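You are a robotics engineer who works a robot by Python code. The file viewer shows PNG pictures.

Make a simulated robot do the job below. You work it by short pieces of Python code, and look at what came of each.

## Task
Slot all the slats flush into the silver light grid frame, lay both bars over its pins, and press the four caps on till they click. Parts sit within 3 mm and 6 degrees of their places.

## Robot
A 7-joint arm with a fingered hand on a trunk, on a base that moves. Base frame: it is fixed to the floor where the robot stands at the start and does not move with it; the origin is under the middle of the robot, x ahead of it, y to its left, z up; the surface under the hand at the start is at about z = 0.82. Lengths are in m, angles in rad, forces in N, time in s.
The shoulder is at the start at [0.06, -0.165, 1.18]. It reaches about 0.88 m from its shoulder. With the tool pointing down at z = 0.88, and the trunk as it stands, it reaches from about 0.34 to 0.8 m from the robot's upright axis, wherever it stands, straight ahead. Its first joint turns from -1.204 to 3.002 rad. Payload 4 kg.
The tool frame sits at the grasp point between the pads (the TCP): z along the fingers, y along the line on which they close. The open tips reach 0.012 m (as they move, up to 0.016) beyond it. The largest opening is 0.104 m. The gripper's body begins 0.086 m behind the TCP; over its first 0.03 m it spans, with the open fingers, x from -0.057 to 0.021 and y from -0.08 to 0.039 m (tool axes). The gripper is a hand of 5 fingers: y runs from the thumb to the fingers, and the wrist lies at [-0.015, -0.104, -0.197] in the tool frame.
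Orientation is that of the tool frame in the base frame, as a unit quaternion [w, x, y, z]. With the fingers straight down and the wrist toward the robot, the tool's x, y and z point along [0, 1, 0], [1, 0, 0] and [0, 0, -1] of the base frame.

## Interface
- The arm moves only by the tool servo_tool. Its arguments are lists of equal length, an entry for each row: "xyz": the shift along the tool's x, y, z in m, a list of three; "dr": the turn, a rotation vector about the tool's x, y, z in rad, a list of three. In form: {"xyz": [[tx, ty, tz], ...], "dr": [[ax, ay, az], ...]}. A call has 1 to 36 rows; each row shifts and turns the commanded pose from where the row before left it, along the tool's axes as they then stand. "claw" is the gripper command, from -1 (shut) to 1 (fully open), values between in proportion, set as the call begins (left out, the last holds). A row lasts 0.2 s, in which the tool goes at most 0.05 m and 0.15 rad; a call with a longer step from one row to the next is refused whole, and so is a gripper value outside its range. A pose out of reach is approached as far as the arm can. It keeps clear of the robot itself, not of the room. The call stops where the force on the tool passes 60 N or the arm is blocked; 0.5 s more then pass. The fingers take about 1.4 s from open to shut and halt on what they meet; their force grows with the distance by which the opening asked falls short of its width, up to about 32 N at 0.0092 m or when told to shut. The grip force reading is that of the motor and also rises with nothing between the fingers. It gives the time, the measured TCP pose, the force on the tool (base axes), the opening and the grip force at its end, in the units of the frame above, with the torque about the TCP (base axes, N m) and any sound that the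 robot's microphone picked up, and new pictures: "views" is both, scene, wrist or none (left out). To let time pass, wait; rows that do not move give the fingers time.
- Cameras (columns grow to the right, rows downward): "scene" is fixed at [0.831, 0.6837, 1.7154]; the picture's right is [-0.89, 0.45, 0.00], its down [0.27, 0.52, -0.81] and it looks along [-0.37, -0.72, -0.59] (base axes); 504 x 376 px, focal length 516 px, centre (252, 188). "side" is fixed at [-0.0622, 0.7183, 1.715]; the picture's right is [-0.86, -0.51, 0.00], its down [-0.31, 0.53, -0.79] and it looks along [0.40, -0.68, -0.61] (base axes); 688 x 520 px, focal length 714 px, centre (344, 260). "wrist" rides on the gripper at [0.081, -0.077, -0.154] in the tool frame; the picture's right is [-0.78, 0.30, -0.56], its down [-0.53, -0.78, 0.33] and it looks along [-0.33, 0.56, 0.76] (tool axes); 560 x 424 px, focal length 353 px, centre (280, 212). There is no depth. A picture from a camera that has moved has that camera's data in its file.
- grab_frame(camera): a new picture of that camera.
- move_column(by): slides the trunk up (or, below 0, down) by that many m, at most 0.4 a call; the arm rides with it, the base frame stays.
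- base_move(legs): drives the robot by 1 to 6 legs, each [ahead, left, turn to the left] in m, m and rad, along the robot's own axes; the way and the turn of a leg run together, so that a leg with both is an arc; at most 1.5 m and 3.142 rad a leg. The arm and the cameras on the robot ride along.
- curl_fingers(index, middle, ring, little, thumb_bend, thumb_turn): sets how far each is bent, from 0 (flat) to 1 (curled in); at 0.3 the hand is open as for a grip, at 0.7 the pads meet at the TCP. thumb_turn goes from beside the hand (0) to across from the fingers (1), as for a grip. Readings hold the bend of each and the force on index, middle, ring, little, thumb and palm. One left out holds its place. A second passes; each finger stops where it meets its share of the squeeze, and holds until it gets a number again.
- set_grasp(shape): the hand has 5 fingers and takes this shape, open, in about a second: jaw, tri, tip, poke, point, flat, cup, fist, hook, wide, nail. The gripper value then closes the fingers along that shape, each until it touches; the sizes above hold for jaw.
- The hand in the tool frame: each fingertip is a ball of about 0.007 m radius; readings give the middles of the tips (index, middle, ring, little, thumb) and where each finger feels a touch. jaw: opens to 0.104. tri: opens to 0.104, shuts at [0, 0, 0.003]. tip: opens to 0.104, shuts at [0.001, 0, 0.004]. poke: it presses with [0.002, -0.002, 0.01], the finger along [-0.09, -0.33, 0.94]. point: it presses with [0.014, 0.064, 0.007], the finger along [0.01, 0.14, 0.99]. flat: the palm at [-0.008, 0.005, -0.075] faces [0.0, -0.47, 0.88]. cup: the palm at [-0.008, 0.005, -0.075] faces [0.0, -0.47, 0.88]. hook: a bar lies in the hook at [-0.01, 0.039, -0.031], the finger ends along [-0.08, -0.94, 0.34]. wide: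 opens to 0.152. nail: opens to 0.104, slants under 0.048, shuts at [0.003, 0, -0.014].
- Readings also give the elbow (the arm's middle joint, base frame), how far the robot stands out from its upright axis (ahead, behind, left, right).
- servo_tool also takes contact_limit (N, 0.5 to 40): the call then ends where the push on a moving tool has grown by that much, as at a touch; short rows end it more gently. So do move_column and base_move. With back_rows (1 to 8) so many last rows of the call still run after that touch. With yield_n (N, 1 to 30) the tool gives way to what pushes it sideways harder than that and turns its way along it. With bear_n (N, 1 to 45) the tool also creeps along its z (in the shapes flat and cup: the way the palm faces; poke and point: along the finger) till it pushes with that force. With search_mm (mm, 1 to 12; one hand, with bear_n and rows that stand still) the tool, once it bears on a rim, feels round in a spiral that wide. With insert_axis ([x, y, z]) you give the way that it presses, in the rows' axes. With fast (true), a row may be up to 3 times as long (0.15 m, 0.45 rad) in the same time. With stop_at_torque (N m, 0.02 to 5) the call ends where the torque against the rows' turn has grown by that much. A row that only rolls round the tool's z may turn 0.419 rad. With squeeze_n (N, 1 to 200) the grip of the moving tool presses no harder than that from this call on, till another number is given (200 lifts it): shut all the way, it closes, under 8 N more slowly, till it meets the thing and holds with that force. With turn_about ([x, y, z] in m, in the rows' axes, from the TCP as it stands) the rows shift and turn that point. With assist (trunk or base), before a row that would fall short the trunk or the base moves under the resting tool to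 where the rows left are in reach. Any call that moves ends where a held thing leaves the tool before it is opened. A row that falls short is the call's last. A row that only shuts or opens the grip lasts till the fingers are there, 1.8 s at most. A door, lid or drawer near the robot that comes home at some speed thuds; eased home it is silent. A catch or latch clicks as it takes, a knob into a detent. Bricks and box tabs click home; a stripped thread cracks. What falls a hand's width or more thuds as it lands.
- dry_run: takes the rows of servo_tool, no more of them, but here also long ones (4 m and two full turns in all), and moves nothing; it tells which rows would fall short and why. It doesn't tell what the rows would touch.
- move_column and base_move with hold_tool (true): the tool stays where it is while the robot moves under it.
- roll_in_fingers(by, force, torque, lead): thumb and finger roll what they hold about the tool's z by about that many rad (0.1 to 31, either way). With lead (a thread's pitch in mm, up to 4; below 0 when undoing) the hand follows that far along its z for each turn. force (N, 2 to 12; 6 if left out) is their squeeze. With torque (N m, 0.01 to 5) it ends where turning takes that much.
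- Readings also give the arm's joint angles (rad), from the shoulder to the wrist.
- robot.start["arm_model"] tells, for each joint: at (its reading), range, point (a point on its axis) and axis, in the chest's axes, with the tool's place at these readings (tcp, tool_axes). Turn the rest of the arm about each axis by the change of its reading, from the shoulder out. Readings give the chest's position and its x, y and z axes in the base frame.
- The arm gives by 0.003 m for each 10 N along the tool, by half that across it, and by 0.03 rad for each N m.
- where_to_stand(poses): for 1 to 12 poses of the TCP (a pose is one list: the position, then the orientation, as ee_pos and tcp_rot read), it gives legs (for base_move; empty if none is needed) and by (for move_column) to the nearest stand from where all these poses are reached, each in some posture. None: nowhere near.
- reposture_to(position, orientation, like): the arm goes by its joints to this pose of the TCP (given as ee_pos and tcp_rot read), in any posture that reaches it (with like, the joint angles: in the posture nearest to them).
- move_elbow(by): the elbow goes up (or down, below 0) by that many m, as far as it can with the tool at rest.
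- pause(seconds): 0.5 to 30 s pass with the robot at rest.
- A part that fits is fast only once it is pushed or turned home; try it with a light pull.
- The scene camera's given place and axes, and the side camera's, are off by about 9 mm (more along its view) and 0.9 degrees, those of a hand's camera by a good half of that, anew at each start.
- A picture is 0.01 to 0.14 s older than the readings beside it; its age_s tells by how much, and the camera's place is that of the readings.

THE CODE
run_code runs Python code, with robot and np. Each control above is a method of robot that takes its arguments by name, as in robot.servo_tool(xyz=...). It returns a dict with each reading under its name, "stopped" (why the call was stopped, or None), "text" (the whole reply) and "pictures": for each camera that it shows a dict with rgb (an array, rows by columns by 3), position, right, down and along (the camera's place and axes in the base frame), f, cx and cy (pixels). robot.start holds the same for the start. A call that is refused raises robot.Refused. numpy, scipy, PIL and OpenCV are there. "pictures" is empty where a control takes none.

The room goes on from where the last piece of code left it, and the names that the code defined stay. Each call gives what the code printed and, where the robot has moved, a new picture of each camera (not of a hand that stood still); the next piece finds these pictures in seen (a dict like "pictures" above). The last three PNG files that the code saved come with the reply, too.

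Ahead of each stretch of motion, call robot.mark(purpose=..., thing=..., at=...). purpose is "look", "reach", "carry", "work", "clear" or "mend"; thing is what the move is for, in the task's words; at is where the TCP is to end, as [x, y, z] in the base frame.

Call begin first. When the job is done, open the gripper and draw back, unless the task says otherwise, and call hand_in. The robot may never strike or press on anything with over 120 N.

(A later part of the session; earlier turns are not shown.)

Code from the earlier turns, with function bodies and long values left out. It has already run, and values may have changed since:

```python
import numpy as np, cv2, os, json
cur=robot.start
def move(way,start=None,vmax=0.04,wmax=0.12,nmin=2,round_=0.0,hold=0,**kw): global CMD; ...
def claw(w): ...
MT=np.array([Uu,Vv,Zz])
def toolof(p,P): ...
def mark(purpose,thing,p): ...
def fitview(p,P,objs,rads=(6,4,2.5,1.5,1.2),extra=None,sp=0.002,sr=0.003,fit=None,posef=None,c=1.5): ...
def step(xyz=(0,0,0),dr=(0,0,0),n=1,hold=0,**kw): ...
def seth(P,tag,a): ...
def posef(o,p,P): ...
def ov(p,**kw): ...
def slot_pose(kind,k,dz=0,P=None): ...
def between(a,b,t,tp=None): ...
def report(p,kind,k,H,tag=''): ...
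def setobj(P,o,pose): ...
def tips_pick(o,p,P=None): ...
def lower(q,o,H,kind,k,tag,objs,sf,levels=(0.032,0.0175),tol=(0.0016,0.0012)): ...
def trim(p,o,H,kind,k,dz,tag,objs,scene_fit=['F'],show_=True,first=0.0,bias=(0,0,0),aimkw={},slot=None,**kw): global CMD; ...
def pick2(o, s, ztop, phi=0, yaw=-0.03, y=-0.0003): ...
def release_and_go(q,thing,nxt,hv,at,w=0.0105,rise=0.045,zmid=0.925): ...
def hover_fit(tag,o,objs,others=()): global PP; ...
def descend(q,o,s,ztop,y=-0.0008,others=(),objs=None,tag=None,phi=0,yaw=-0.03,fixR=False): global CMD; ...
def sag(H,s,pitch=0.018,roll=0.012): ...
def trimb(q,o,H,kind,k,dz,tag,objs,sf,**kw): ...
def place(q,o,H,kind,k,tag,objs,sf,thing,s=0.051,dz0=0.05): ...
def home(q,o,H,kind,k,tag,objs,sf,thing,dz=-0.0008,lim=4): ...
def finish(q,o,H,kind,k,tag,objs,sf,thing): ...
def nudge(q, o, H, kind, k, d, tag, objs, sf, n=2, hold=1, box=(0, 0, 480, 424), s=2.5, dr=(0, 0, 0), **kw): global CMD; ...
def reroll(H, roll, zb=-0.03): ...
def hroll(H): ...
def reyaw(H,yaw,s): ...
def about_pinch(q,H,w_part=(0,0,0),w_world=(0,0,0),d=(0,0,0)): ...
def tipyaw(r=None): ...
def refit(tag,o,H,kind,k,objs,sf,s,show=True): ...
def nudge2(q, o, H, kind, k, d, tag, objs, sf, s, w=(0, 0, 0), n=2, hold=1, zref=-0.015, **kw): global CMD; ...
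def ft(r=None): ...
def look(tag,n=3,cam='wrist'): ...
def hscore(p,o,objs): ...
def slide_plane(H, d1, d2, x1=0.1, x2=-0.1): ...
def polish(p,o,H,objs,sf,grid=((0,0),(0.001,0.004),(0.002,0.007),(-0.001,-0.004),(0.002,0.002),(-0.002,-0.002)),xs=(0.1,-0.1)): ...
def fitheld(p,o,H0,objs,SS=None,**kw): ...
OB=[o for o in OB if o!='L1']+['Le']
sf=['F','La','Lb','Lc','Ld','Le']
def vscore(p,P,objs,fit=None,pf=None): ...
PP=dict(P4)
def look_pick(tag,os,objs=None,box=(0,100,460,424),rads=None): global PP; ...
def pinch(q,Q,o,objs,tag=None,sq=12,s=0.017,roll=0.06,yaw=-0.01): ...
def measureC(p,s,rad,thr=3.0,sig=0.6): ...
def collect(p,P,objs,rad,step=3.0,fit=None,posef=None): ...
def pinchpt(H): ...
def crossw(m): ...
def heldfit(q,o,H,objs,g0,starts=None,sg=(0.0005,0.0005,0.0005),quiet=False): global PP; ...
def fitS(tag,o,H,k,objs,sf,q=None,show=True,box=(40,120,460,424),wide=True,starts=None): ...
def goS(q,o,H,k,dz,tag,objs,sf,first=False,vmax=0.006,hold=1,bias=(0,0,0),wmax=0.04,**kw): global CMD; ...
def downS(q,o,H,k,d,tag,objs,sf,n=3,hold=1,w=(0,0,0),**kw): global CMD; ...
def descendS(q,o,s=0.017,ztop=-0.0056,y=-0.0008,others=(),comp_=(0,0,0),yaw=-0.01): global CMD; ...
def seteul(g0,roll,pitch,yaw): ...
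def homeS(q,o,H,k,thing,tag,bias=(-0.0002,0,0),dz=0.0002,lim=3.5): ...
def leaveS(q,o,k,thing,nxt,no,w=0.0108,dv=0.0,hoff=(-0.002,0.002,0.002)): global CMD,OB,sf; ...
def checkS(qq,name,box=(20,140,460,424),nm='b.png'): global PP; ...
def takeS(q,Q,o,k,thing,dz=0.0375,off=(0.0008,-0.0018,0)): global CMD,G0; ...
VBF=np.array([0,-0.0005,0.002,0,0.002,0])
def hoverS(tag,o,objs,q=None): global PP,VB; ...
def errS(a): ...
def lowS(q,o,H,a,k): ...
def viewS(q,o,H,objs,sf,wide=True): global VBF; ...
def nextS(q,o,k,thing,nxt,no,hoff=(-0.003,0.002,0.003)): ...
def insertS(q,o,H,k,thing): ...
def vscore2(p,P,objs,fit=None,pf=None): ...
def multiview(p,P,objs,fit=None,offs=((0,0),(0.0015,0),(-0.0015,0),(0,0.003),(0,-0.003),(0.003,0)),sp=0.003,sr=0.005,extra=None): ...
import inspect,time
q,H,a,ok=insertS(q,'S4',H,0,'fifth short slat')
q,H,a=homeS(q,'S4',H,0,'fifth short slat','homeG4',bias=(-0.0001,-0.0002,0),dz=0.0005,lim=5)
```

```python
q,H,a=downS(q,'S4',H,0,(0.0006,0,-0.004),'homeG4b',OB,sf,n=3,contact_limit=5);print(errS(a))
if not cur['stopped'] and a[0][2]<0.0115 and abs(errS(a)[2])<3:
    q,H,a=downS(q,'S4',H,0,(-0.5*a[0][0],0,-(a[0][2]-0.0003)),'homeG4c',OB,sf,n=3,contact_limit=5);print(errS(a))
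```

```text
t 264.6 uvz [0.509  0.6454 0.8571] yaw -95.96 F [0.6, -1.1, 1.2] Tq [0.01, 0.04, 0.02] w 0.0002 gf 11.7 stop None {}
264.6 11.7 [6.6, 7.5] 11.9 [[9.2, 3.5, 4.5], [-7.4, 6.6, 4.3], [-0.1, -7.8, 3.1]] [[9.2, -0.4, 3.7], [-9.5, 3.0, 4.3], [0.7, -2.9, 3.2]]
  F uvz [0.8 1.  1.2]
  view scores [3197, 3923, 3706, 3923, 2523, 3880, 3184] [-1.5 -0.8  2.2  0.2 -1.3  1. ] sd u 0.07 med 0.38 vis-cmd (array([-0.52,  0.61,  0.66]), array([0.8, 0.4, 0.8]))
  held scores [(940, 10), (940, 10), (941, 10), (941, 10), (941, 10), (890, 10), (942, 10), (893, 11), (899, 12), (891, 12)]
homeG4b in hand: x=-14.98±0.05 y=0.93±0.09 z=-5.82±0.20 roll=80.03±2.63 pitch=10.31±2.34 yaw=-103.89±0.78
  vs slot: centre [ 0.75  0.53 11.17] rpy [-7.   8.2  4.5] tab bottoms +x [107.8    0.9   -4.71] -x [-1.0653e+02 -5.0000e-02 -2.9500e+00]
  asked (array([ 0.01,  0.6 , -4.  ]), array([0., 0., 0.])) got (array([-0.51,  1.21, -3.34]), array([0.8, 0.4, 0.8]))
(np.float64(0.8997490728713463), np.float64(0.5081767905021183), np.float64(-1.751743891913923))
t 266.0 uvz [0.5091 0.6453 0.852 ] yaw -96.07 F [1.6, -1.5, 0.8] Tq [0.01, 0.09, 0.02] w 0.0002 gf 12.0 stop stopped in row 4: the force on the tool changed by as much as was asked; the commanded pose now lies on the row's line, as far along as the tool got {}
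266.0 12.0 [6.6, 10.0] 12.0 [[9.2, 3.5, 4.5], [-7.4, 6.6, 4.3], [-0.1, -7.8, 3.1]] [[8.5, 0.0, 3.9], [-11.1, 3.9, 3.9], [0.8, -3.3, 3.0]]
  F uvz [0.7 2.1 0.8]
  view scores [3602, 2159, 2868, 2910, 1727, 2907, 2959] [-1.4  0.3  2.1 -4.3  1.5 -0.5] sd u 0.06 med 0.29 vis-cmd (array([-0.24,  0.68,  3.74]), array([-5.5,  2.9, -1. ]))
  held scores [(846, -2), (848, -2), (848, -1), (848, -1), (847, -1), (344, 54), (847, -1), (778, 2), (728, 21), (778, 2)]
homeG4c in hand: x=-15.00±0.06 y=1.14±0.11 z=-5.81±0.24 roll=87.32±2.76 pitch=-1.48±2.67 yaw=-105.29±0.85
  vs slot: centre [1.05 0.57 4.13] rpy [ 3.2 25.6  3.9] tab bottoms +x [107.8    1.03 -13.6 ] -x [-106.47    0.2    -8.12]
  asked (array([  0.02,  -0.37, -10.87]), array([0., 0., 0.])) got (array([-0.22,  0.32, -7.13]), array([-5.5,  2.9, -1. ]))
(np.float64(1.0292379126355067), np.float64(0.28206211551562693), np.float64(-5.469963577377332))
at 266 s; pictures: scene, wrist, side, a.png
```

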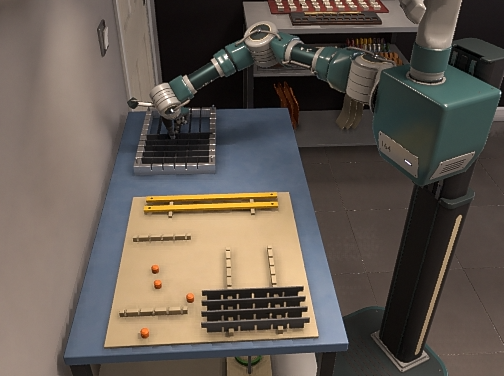

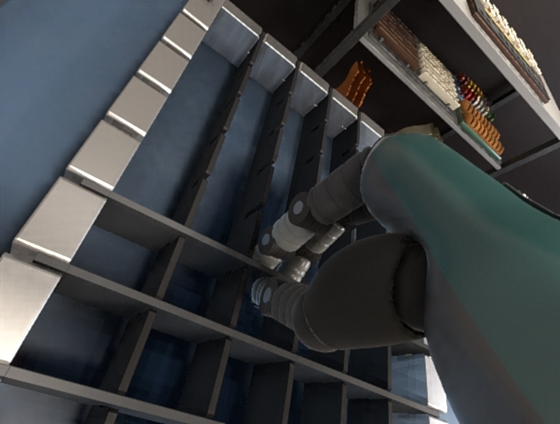

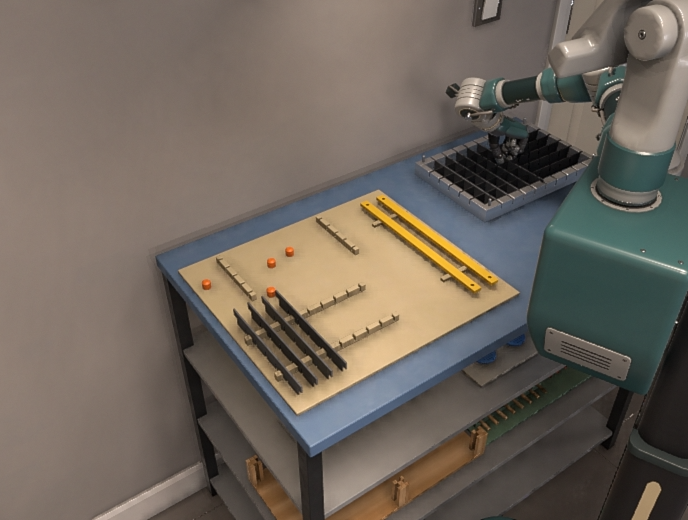

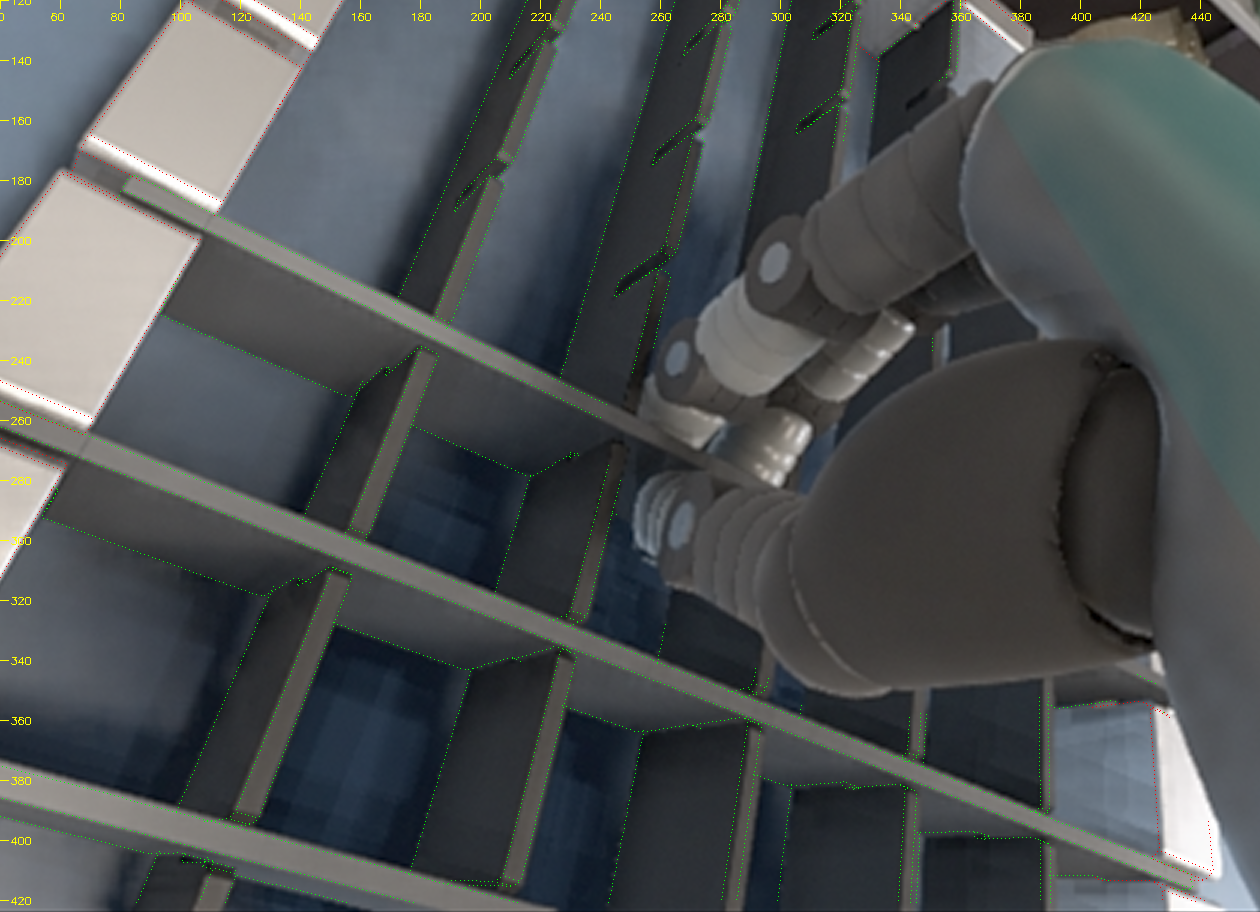

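```python
def releaseS(q,o,k,thing,w=0.0108):
    global OB
    name='Sf%d'%(k+4);setobj(PP,name,slot_pose('S',k));OB=[x for x in OB if x!=o and x!=name]+[name]
    F=MT@np.array(cur['force']);dv=float(np.clip(F[1]*0.0003,-0.0008,0.0008))
    now=toolof(q,PP);up=(now[0]+[0,dv,0.04],now[1])
    mark('clear',thing,up[0]);step(claw=claw(w));ft()
    r=move([(now[0]+[0,dv,0.018],now[1]),up],start=now,vmax=0.02)
    qq=look('left'+name);checkS(qq,name,nm='c.png')
    return r,qq,up
def onwardS(up,nxt,no,hoff=(-0.003,0.002,0.003)):
    hv=pick2(no,0.017,0.021,yaw=-0.015);hv=(hv[0]+hoff,hv[1]);mark('reach',nxt,pick2(no,0.017,-0.0058,yaw=-0.015)[0])
    m1=between(up,hv,0.12,0.12);m1=(np.r_[m1[0][:2],0.912],m1[1]);m2=between(up,hv,0.95,0.93);m2=(np.r_[m2[0][:2],0.900],m2[1])
    r=move([m1,m2,hv],round_=1.5,hold=1);print(r['joint angles'],r['grip_width'])
    if r['stopped']: return None,None
    q=hoverS('hov'+no,no,OB);t=tips_pick(no,q)
    if t[:,2].min()<9.5 or abs(t[2,0]-17)>8 or abs(t[:,1].mean()-4)>7 or abs(PP['hov'+no+'.0']-0.002)>0.0022: return q,None
    ds=17.2-t[[0,1],0].mean()
    return descendS(q,no,s=0.0172,ztop=-0.0054,others=['S%d'%(int(no[1])-1)] if no!='S0' else [],comp_=(-0.0004,-0.0012 if ds>1.5 else -0.0004,0),yaw=-0.015)
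r,qq,up=releaseS(q,'S4',0,'fifth short slat')
```

```text
t 267.5 uvz [0.5074 0.6476 0.851 ] yaw -95.95 F [4.1, -0.1, 0.6] Tq [0.0, 0.0, 0.03] w 0.0119 gf 0.1 stop None {}
267.5 0.1 [0.1, 3.8] 0.1 [[8.5, 12.1, 4.9], [-8.3, 13.1, 2.9], [-0.1, -12.6, 3.4]] [[-15.1, 17.5, 0.5]]
t 269.0 uvz [0.511  0.6461 0.8906] yaw -96.21 F [0.5, -0.5, -0.1] Tq [0.0, -0.03, -0.03] w 0.0108 gf 0.0 stop None {}
   Sf4 top edge offset px (+ = higher) at 0.06 0.12 -0.39 110
   Sf4 top edge offset px (+ = higher) at 0.02 0.06 -0.3 69
   Sf4 top edge offset px (+ = higher) at -0.12 -0.02 0.23 7
at 269 s; pictures: scene, wrist, side, c.png
```

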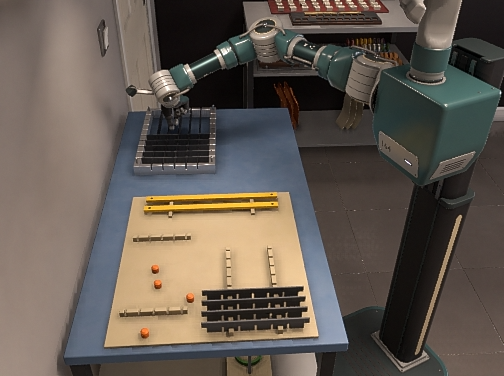

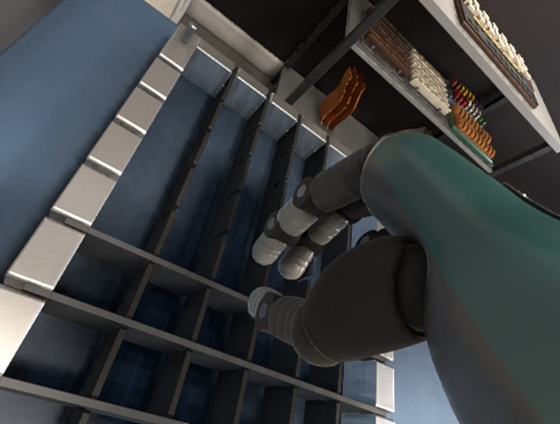

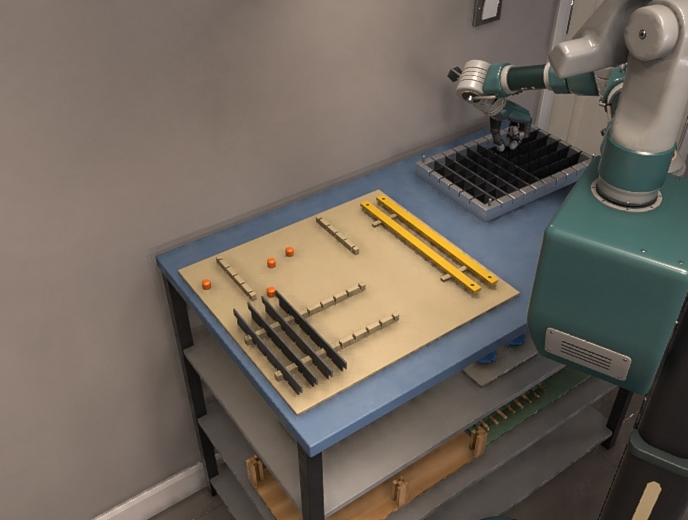

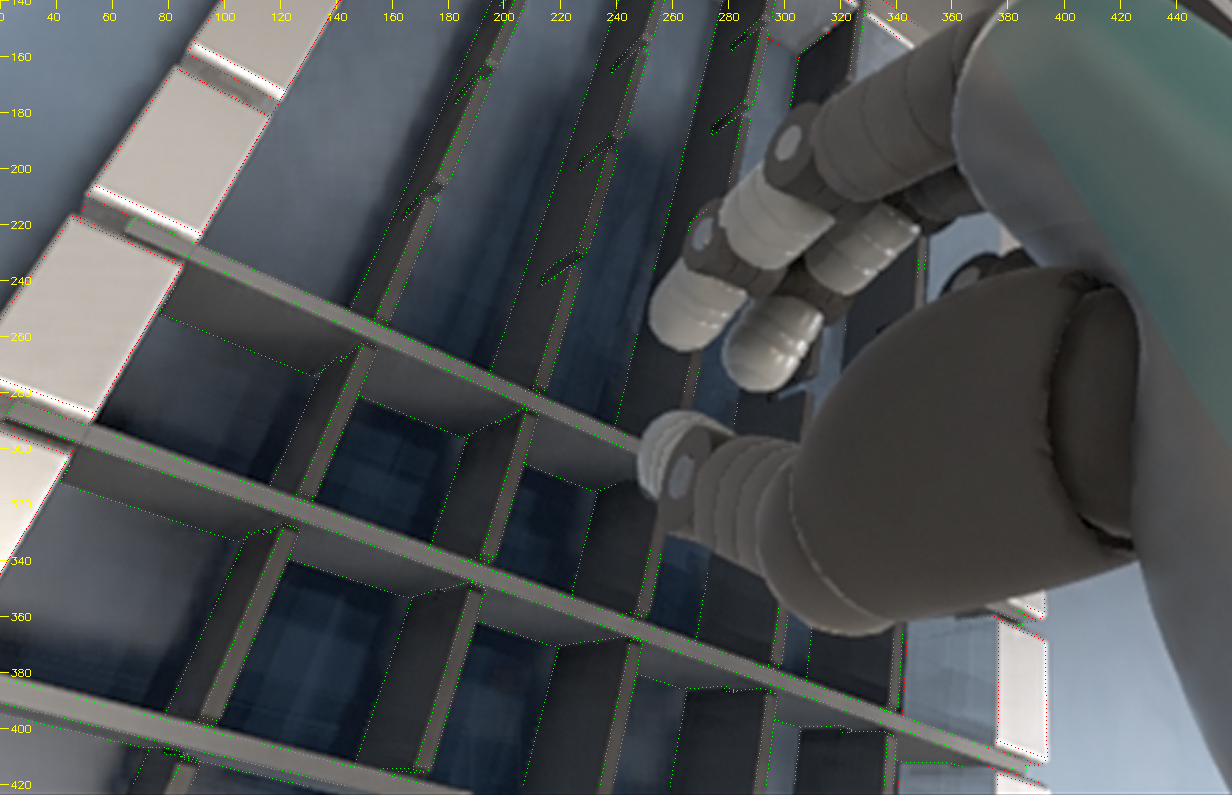

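```python
q,Q=onwardS(up,'sixth short slat','S3');print(Q is not None)
```

```text
t 274.0 uvz [-0.173   0.4451  0.8791] yaw -90.30 F [1.2, 0.9, 0.6] Tq [-0.04, 0.0, -0.01] w 0.0108 gf 0.0 stop None {}
[1.599, -0.045, -1.95, 1.196, -1.374, 1.876, 0.052] 0.0108
  view scores [(4180, 1.9), (1952, 5.4), (4180, 1.9), (4180, 1.9), (4180, 1.9), (1953, 5.4)]
  S3 moved du 0.09 dv 0.01 dyaw -0.5 roll 4.0 n [140]
view [ 1.9 -4.2 -2.   2.6 -2.4  0. ] vis-cmd (array([ 3.71, -4.39, -6.93]), array([ 8.5, -7.8,  0.1])) med 0.27
[[ 23.   13.2  12.3]
 [  5.   13.9  13.3]
 [ 14.2 -13.   13.8]]
t 275.8 uvz [-0.174   0.4469  0.854 ] yaw -90.30 F [0.2, 0.1, -0.2] Tq [0.01, 0.02, 0.03] w 0.0108 gf 0.1 stop None {}
  view scores [(3896, 1.6), (1768, 4.8), (3896, 1.6), (3896, 1.6), (3896, 1.6), (1772, 4.8)]
vis-cmd (array([ 0.85,  1.18, -1.71]), array([-1. , -1.8,  0.1])) view [1.3, -4.7, -2.0, 3.2, -4.9, 1.2] med 0.19
  S3 moved du 0.13 dv 0.15 dyaw -0.5 roll 6.2
  S2 moved du 0.02 dv 0.16 dyaw -0.2 roll 3.7
[[ 25.4  13.3 -11.7]
 [  7.4  14.1 -10.8]
 [ 16.6 -12.8 -10.4]]
  asked (array([ -0.54,   1.37, -22.47]), array([0., 0., 0.])) got (array([  0.3 ,   2.55, -24.18]), array([-1. , -1.8,  0.1]))
True
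at 276 s; pictures: scene, wrist, side, a.png
```

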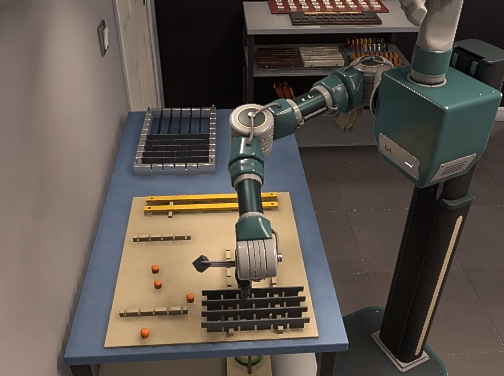

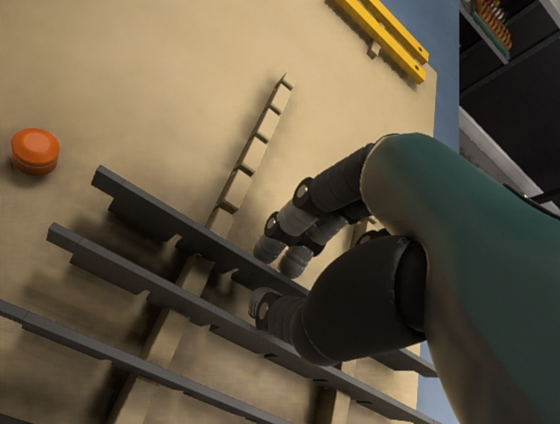

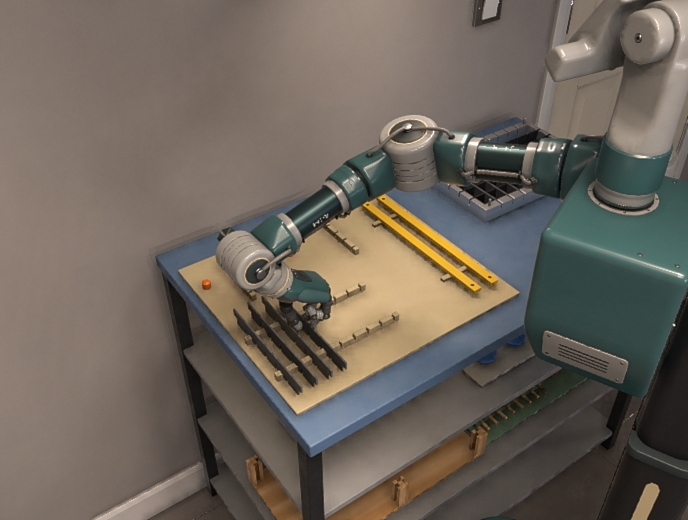

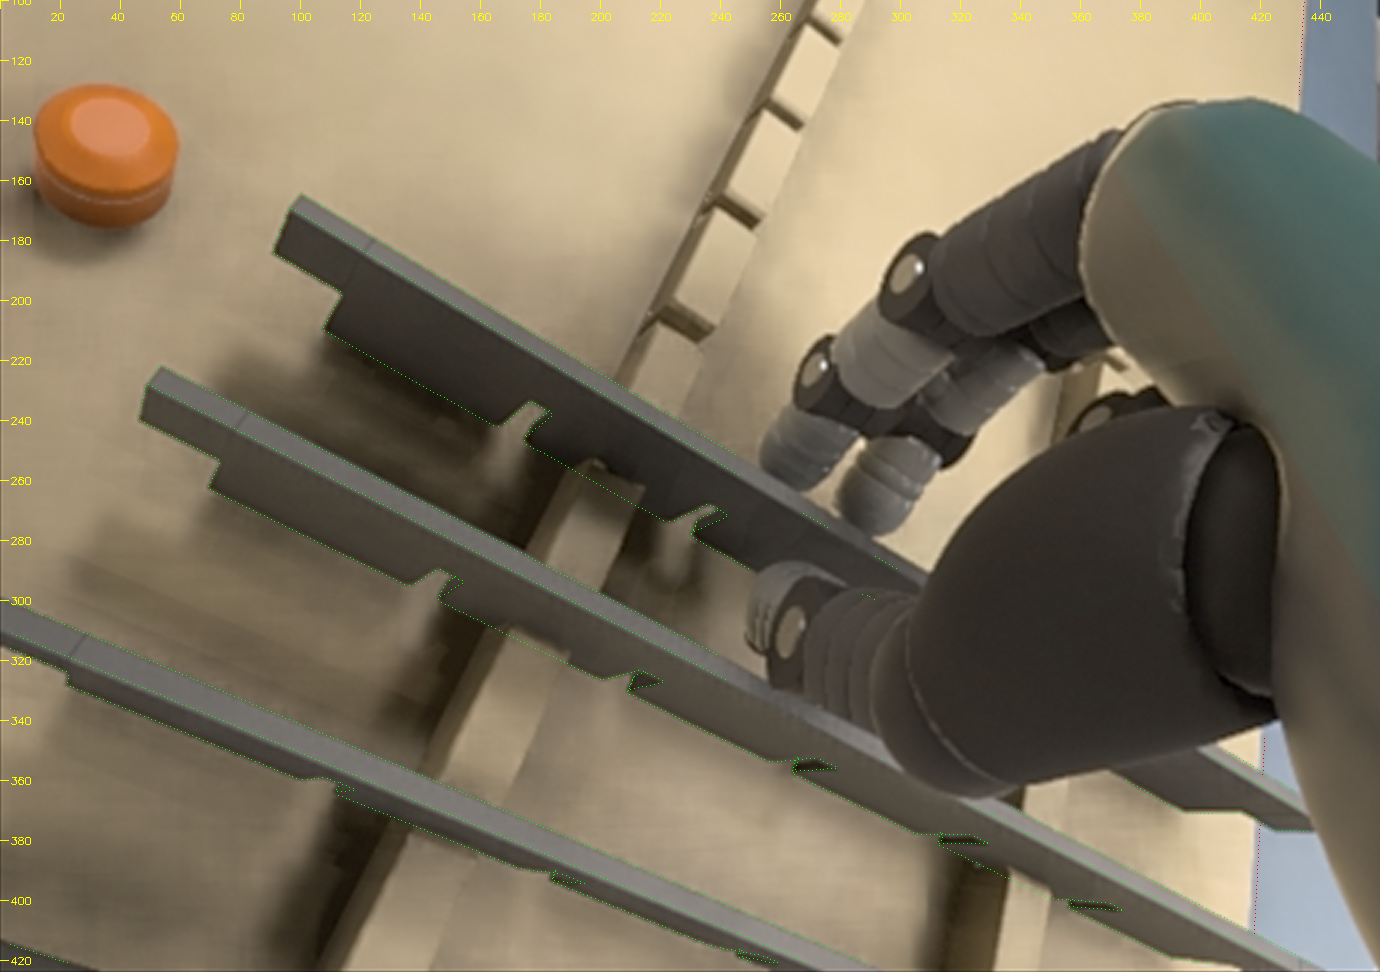

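```python
q,H,a=takeS(q,Q,'S3',1,'sixth short slat',off=(0.002,-0.003,0.001))
print(errS(a) if a else None)
if a and errS(a)[0]<8 and abs(errS(a)[1])<8 and a[0][2]>0.034:
    q,H,a=lowS(q,'S3',H,a,1);print(errS(a))
```

```text
t 276.9 uvz [-0.1741  0.4469  0.854 ] yaw -90.30 F [-0.3, -0.2, 1.2] Tq [-0.03, 0.01, 0.03] w 0.0018 gf 11.6 stop None {}
276.9 11.6 [5.4, 5.0] 10.2 [[8.5, 5.3, 3.8], [-9.7, 5.8, 3.1], [0.4, -7.4, 2.4]] [[8.3, -0.5, 4.6], [-8.9, 1.7, 2.1], [0.1, -2.0, 1.7]]
  view scores [(3206, 1.6), (1387, 4.9), (3206, 1.6), (3206, 1.6), (3206, 1.6), (1384, 4.9)]
gripS3 in hand: x=-17.52±0.06 y=0.11±0.12 z=-8.04±0.22 roll=55.78±2.37 pitch=2.50±2.41 yaw=-14.37±1.08
  view 1.3±0.1 -4.9±0.2 -1.9±0.2 6.3±1.3 -4.7±0.4 1.6±0.4 | vis-cmd (array([ 0.76,  1.47, -1.8 ]), array([ 2.7, -1.2,  0.3])) {'S3wr': 227, 'S0wr': 7, 'S1wr': 129, 'S2wr': 170, 'B0wr': 69, 'B1wr': 50, 'Twr': 23} med 0.2
  pinch point in part frame (s, side, height) [ 17.5  -0.8 -11.1]
t 278.4 uvz [-0.1741  0.4457  0.9042] yaw -90.30 F [0.2, 0.6, 1.5] Tq [0.0, -0.03, -0.02] w 0.0018 gf 12.1 stop None {}
278.4 12.1 [5.4, 4.8] 10.2 [[8.5, 5.3, 3.8], [-9.7, 5.8, 3.1], [0.4, -7.4, 2.4]] [[8.2, 0.1, 4.4], [-8.5, 0.9, 3.0], [-0.1, -2.3, 1.6]]
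  held scores [(774, -38), (1928, -17), (1928, -17), (1927, -17), (1928, -17), (1928, -17), (1928, -17), (1928, -17), (1928, -17), (1928, -17), (1928, -17), (649, 33)]
upS3 in hand: x=-17.38±0.04 y=0.26±0.08 z=-8.40±0.14 roll=77.46±2.38 pitch=-17.35±1.65 yaw=-8.44±0.66
t 284.3 uvz [0.5414 0.6482 0.8825] yaw -90.94 F [-0.7, 0.7, -0.7] Tq [-0.02, -0.04, 0.02] w 0.0018 gf 11.9 stop None {}
[1.778, 1.368, -2.176, 1.211, -2.094, 1.431, -1.159]
284.3 11.9 [5.4, 4.5] 10.1 [[9.1, 4.9, 2.4], [-9.7, 5.8, 3.1], [0.4, -7.4, 2.4]] [[7.9, 0.3, 2.5], [-8.9, 0.3, 3.6], [0.6, -2.9, 3.4]]
  view scores [1537, 1543, 1300, 2951, 1651, 2965, 1635, 1535, 2914, 988, 2952] [-0.7  0.5  2.6  3.8  0.1  0.5] sd u 0.11 med 0.40 vis-cmd (array([-3.93,  3.52, -0.72]), array([-4.6,  6.5, -3.5]))
  held scores [(957, 5), (1242, 25), (958, 5), (1237, 25), (958, 6), (548, 24), (960, 6), (510, -4), (491, 55), (546, 24)]
hovG3 in hand: x=-17.61±0.04 y=0.37±0.08 z=-8.30±0.15 roll=82.52±2.41 pitch=25.12±1.75 yaw=-52.28±0.66
  vs slot: centre [ 0.32  1.82 37.78] rpy [ 11.  -34.6  43.3] tab bottoms +x [107.84   6.64  26.49] -x [-106.18   -2.63   19.08]
(np.float64(6.634088275201372), np.float64(1.3415393655587375), np.float64(7.407304366925105))
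t 285.8 uvz [0.5458 0.6454 0.8768] yaw -92.85 F [0.4, 0.1, -1.2] Tq [-0.01, -0.01, 0.01] w 0.0018 gf 11.8 stop None {}
285.8 11.8 [5.4, 4.5] 10.1 [[9.1, 4.9, 2.4], [-9.7, 5.8, 3.1], [0.4, -7.4, 2.4]] [[8.0, 0.0, 2.9], [-9.3, 0.9, 3.2], [0.3, -3.4, 3.5]]
  F uvz [-0.3  0.3 -1.2]
  view scores [2597, 2563, 2617, 2593, 1329, 2597, 2598] [-1.6 -0.8  3.8  2.9  2.9 -0.3] sd u 0.10 med 0.46 vis-cmd (array([-0.92,  0.16,  0.2 ]), array([7.7, 1.8, 8.4]))
  view scores [2597, 2563, 2617, 2593, 1329, 2597, 2598, 2597, 2598, 1771, 906] [-1.6 -0.8  3.8  2.9  2.9 -0.3] sd u 0.10 med 0.46 vis-cmd (array([-0.92,  0.16,  0.2 ]), array([7.7, 1.8, 8.4]))
  held scores [(793, 12), (1244, 26), (1244, 26), (1244, 26), (1245, 26), (1245, 26), (1245, 26), (1245, 26), (1246, 26), (740, 51)]
lowG3 in hand: x=-17.59±0.04 y=0.39±0.08 z=-8.28±0.15 roll=83.18±2.41 pitch=26.12±1.75 yaw=-52.67±0.67
  vs slot: centre [-0.11 -0.33 31.55] rpy [13.5 -8.7  8.8] tab bottoms +x [107.18   0.82  17.49] -x [-107.15   -1.07   15.62]
  asked (array([ 3.66, -0.87, -6.88]), array([-34.5,  -0.4, -43.3])) got (array([ 2.73, -0.71, -6.67]), array([-26.9,   1.4, -34.9]))
(np.float64(1.069600215371312), np.float64(0.1444817634087235), np.float64(1.8624066416002907))
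at 286 s; pictures: scene, wrist, side, b.png, a.png
```

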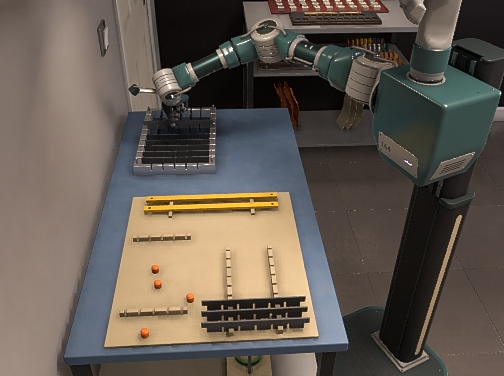

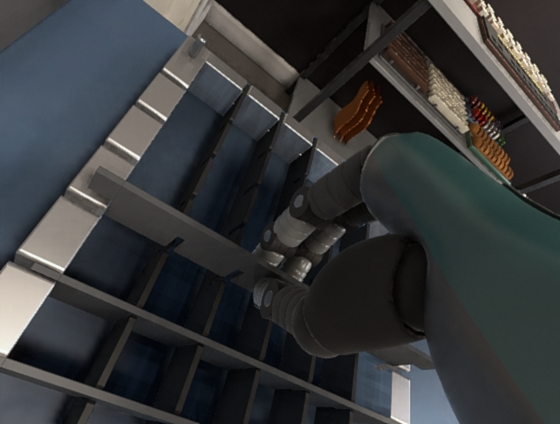

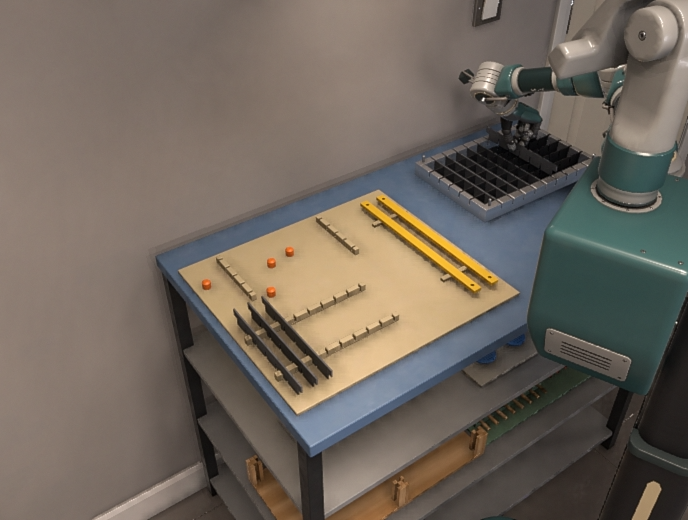

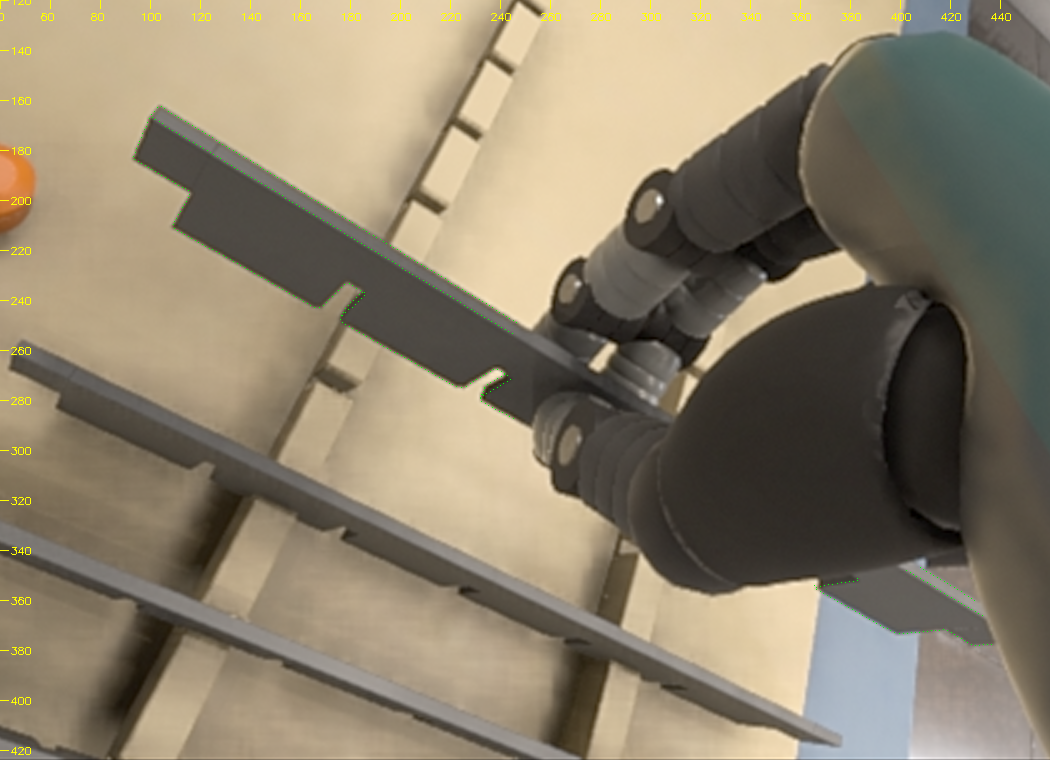

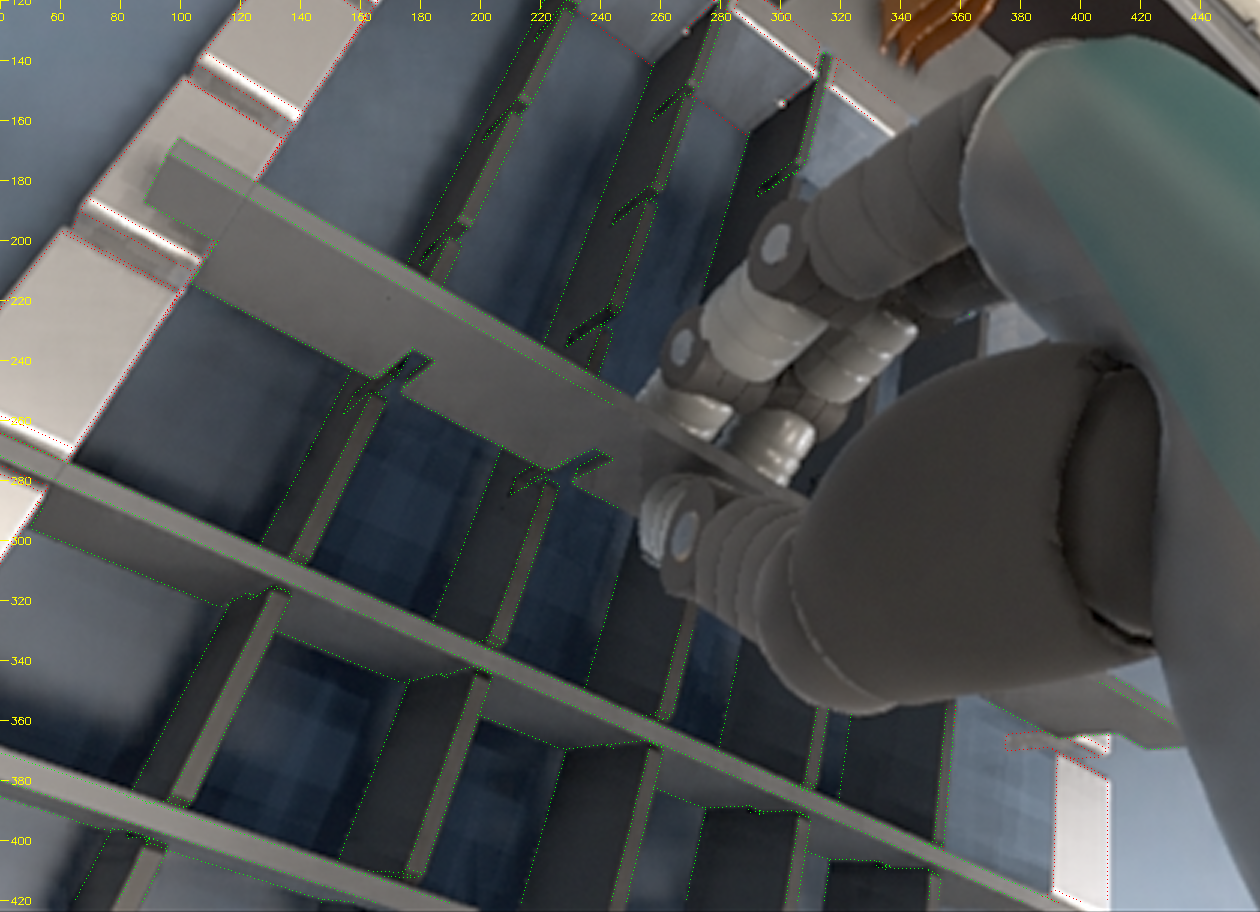

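```python
def insertS2(q,o,H,k,thing,by=-0.0006):
    q,H,a=goS(q,o,H,k,0.0182,'mouthG'+o[1],OB,sf,first=True,vmax=0.004,bias=(0.0,by,0),contact_limit=4.5);e=errS(a);print(e)
    if cur['stopped'] or e[0]>1.8 or abs(e[1])>1.1 or abs(e[2])>4: return q,H,a,False
    q,H,a=homeS(q,o,H,k,thing,'homeG'+o[1],bias=(0.0001,0.0,0),dz=0.0005,lim=5);e=errS(a);print(e)
    return q,H,a,a[0][2]<0.0045 and abs(e[2])<5.5
q,H,a,ok=insertS2(q,'S3',H,1,'sixth short slat',by=-0.0008);print(ok)
```

```text
t 287.6 uvz [0.5458 0.6468 0.8634] yaw -93.44 F [-0.2, -0.4, -0.4] Tq [0.01, -0.02, 0.01] w 0.002 gf 12.4 stop None {}
287.6 12.4 [5.4, 4.9] 10.3 [[9.1, 4.9, 2.4], [-9.7, 5.8, 3.1], [-0.1, -6.6, 2.1]] [[7.9, 0.1, 3.1], [-8.8, 1.4, 2.9], [0.1, -2.5, 2.0]]
  F uvz [ 0.4 -0.  -0.4]
  view scores [2091, 2587, 1472, 2461, 1798, 2497, 1776] [ 0.1 -5.1  7.  27.6 14.6  6.4] sd u 0.10 med 0.41 vis-cmd (array([ 0.75, -2.18,  1.75]), array([21.1, 14.5,  5.9]))
  view scores [2091, 2587, 1472, 2461, 1798, 2497, 1776, 1842, 2553, 716, 2460] [ 0.1 -5.1  7.  27.6 14.6  6.4] sd u 0.10 med 0.41 vis-cmd (array([ 0.75, -2.18,  1.75]), array([21.1, 14.5,  5.9]))
  held scores [(402, 40), (360, -41), (402, 39), (354, -38), (397, 40), (1243, 21), (900, 36), (1243, 21), (936, 70), (1243, 21)]
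mouthG3 in hand: x=-17.34±0.04 y=0.45±0.08 z=-8.47±0.15 roll=90.63±2.47 pitch=21.38±1.75 yaw=-30.63±0.71
  vs slot: centre [-2.24 -2.06 19.79] rpy [ 35.7 -26.2 -16.7] tab bottoms +x [105.28  -3.33   7.61] -x [-108.96    0.26    2.  ]
  asked (array([  0.85,  -0.02, -13.35]), array([ 0. ,  0. , -8.8])) got (array([  1.61,  -2.21, -11.6 ]), array([21. , 14.6, -3. ]))
(np.float64(3.326195366238501), np.float64(-1.4400807836748588), np.float64(5.603071620831972))
False
at 288 s; pictures: scene, wrist, side, a.png
```

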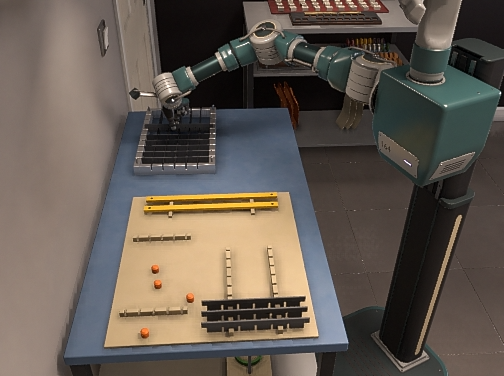

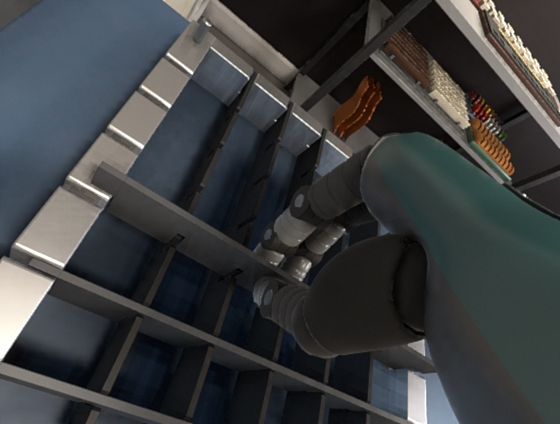

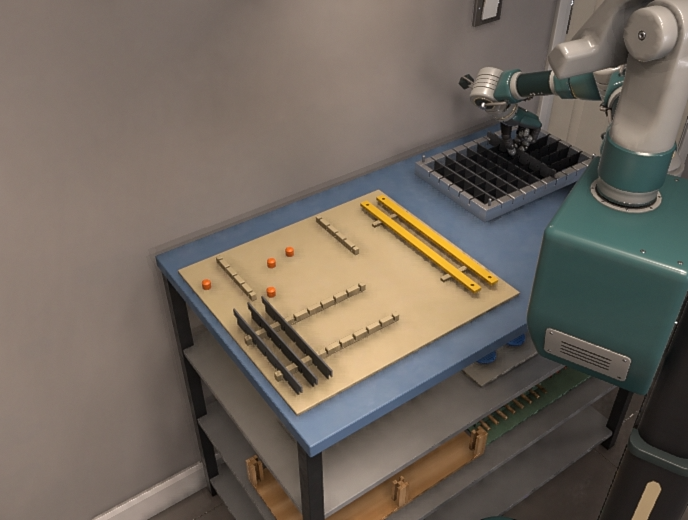

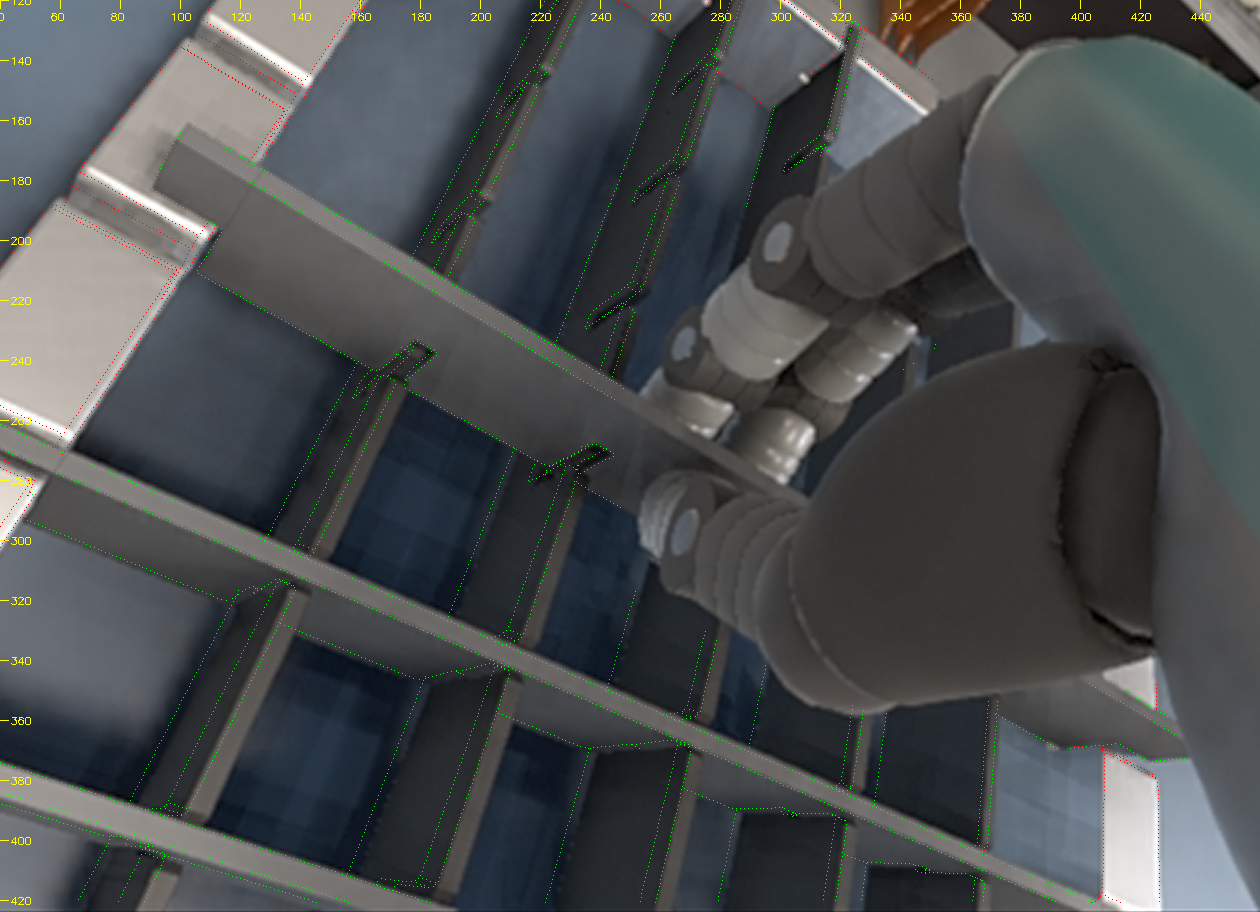

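```python
def viewgrid(q,o,H,objs,sf,b0=(-0.001,-0.0005,0.0025,0,0,0)):
    global PP,VBF
    tag=q['tag'];res=[]
    if o is not None: q['held']=o;q['htag']=tag;seth(PP,tag,H)
    q['SS']=None
    seated=[x for x in objs if x.startswith('Sf')];q['colour']=([o] if o else [])+seated
    for du in(-0.002,0,0.002):
      for dv in (-0.002,0,0.002,0.004):
        for dz in (-0.002,0,0.002):
            P2=dict(PP)
            for j in range(6): P2[f"{tag}.{j}"]=b0[j]+((du,dv,dz)[j] if j<3 else 0)
            P2,sd,ms,r_=fitview(q,P2,objs,rads=(2.5,2,1.5),sp=0.003,sr=0.005,fit=sf+seated,posef=posef)
            P2,sd,ms,r_=fitview(q,P2,objs,rads=(1.2,),sp=0.003,sr=0.005,fit=sf+seated,posef=posef);res.append((vscore(q,P2,objs,sf+seated,posef),P2,np.median(np.abs(r_)),sd))
    res.sort(key=lambda r:-r[0])
    for b in res[:8]: print(round(b[0]),np.round([b[1][f'{tag}.{j}']*1000 for j in range(6)],1),round(b[2],2))
    b=res[0];PP=b[1];VBF=np.array([PP[f'{tag}.{j}'] for j in range(6)])
t0=time.time();viewgrid(q,'S3',H,OB,sf);print(time.time()-t0)
a=report(q,'S',1,H);ov(q,objs=OB,box=(40,120,460,424),s=3,name='a.png')
```

```text
2859 [-1.5  0.3  1.9  2.7 -0.6  1. ] 0.43
2854 [-1.5  0.2  1.9  2.8 -0.6  1. ] 0.43
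2837 [-1.5  0.2  1.9  2.8 -0.5  1. ] 0.44
2719 [-1.4  0.2  2.   3.3 -0.1  0.9] 0.46
2708 [-1.3  0.2  2.3  3.9  0.8  0.5] 0.48
2650 [ -5.9   2.1  -1.3  -8.8 -16.7   0.6] 0.43
2636 [ -5.9   2.1  -1.3  -9.  -16.3   1.1] 0.4
2606 [-1.2  0.2  2.3  3.9  1.   0.3] 0.51
49.489136934280396
  vs slot: centre [-0.66 -2.01 18.39] rpy [ 19.8  -1.7 -21.9] tab bottoms +x [106.51  -4.06   3.58] -x [-107.77    0.63    3.21]
at 288 s; pictures: a.png
```

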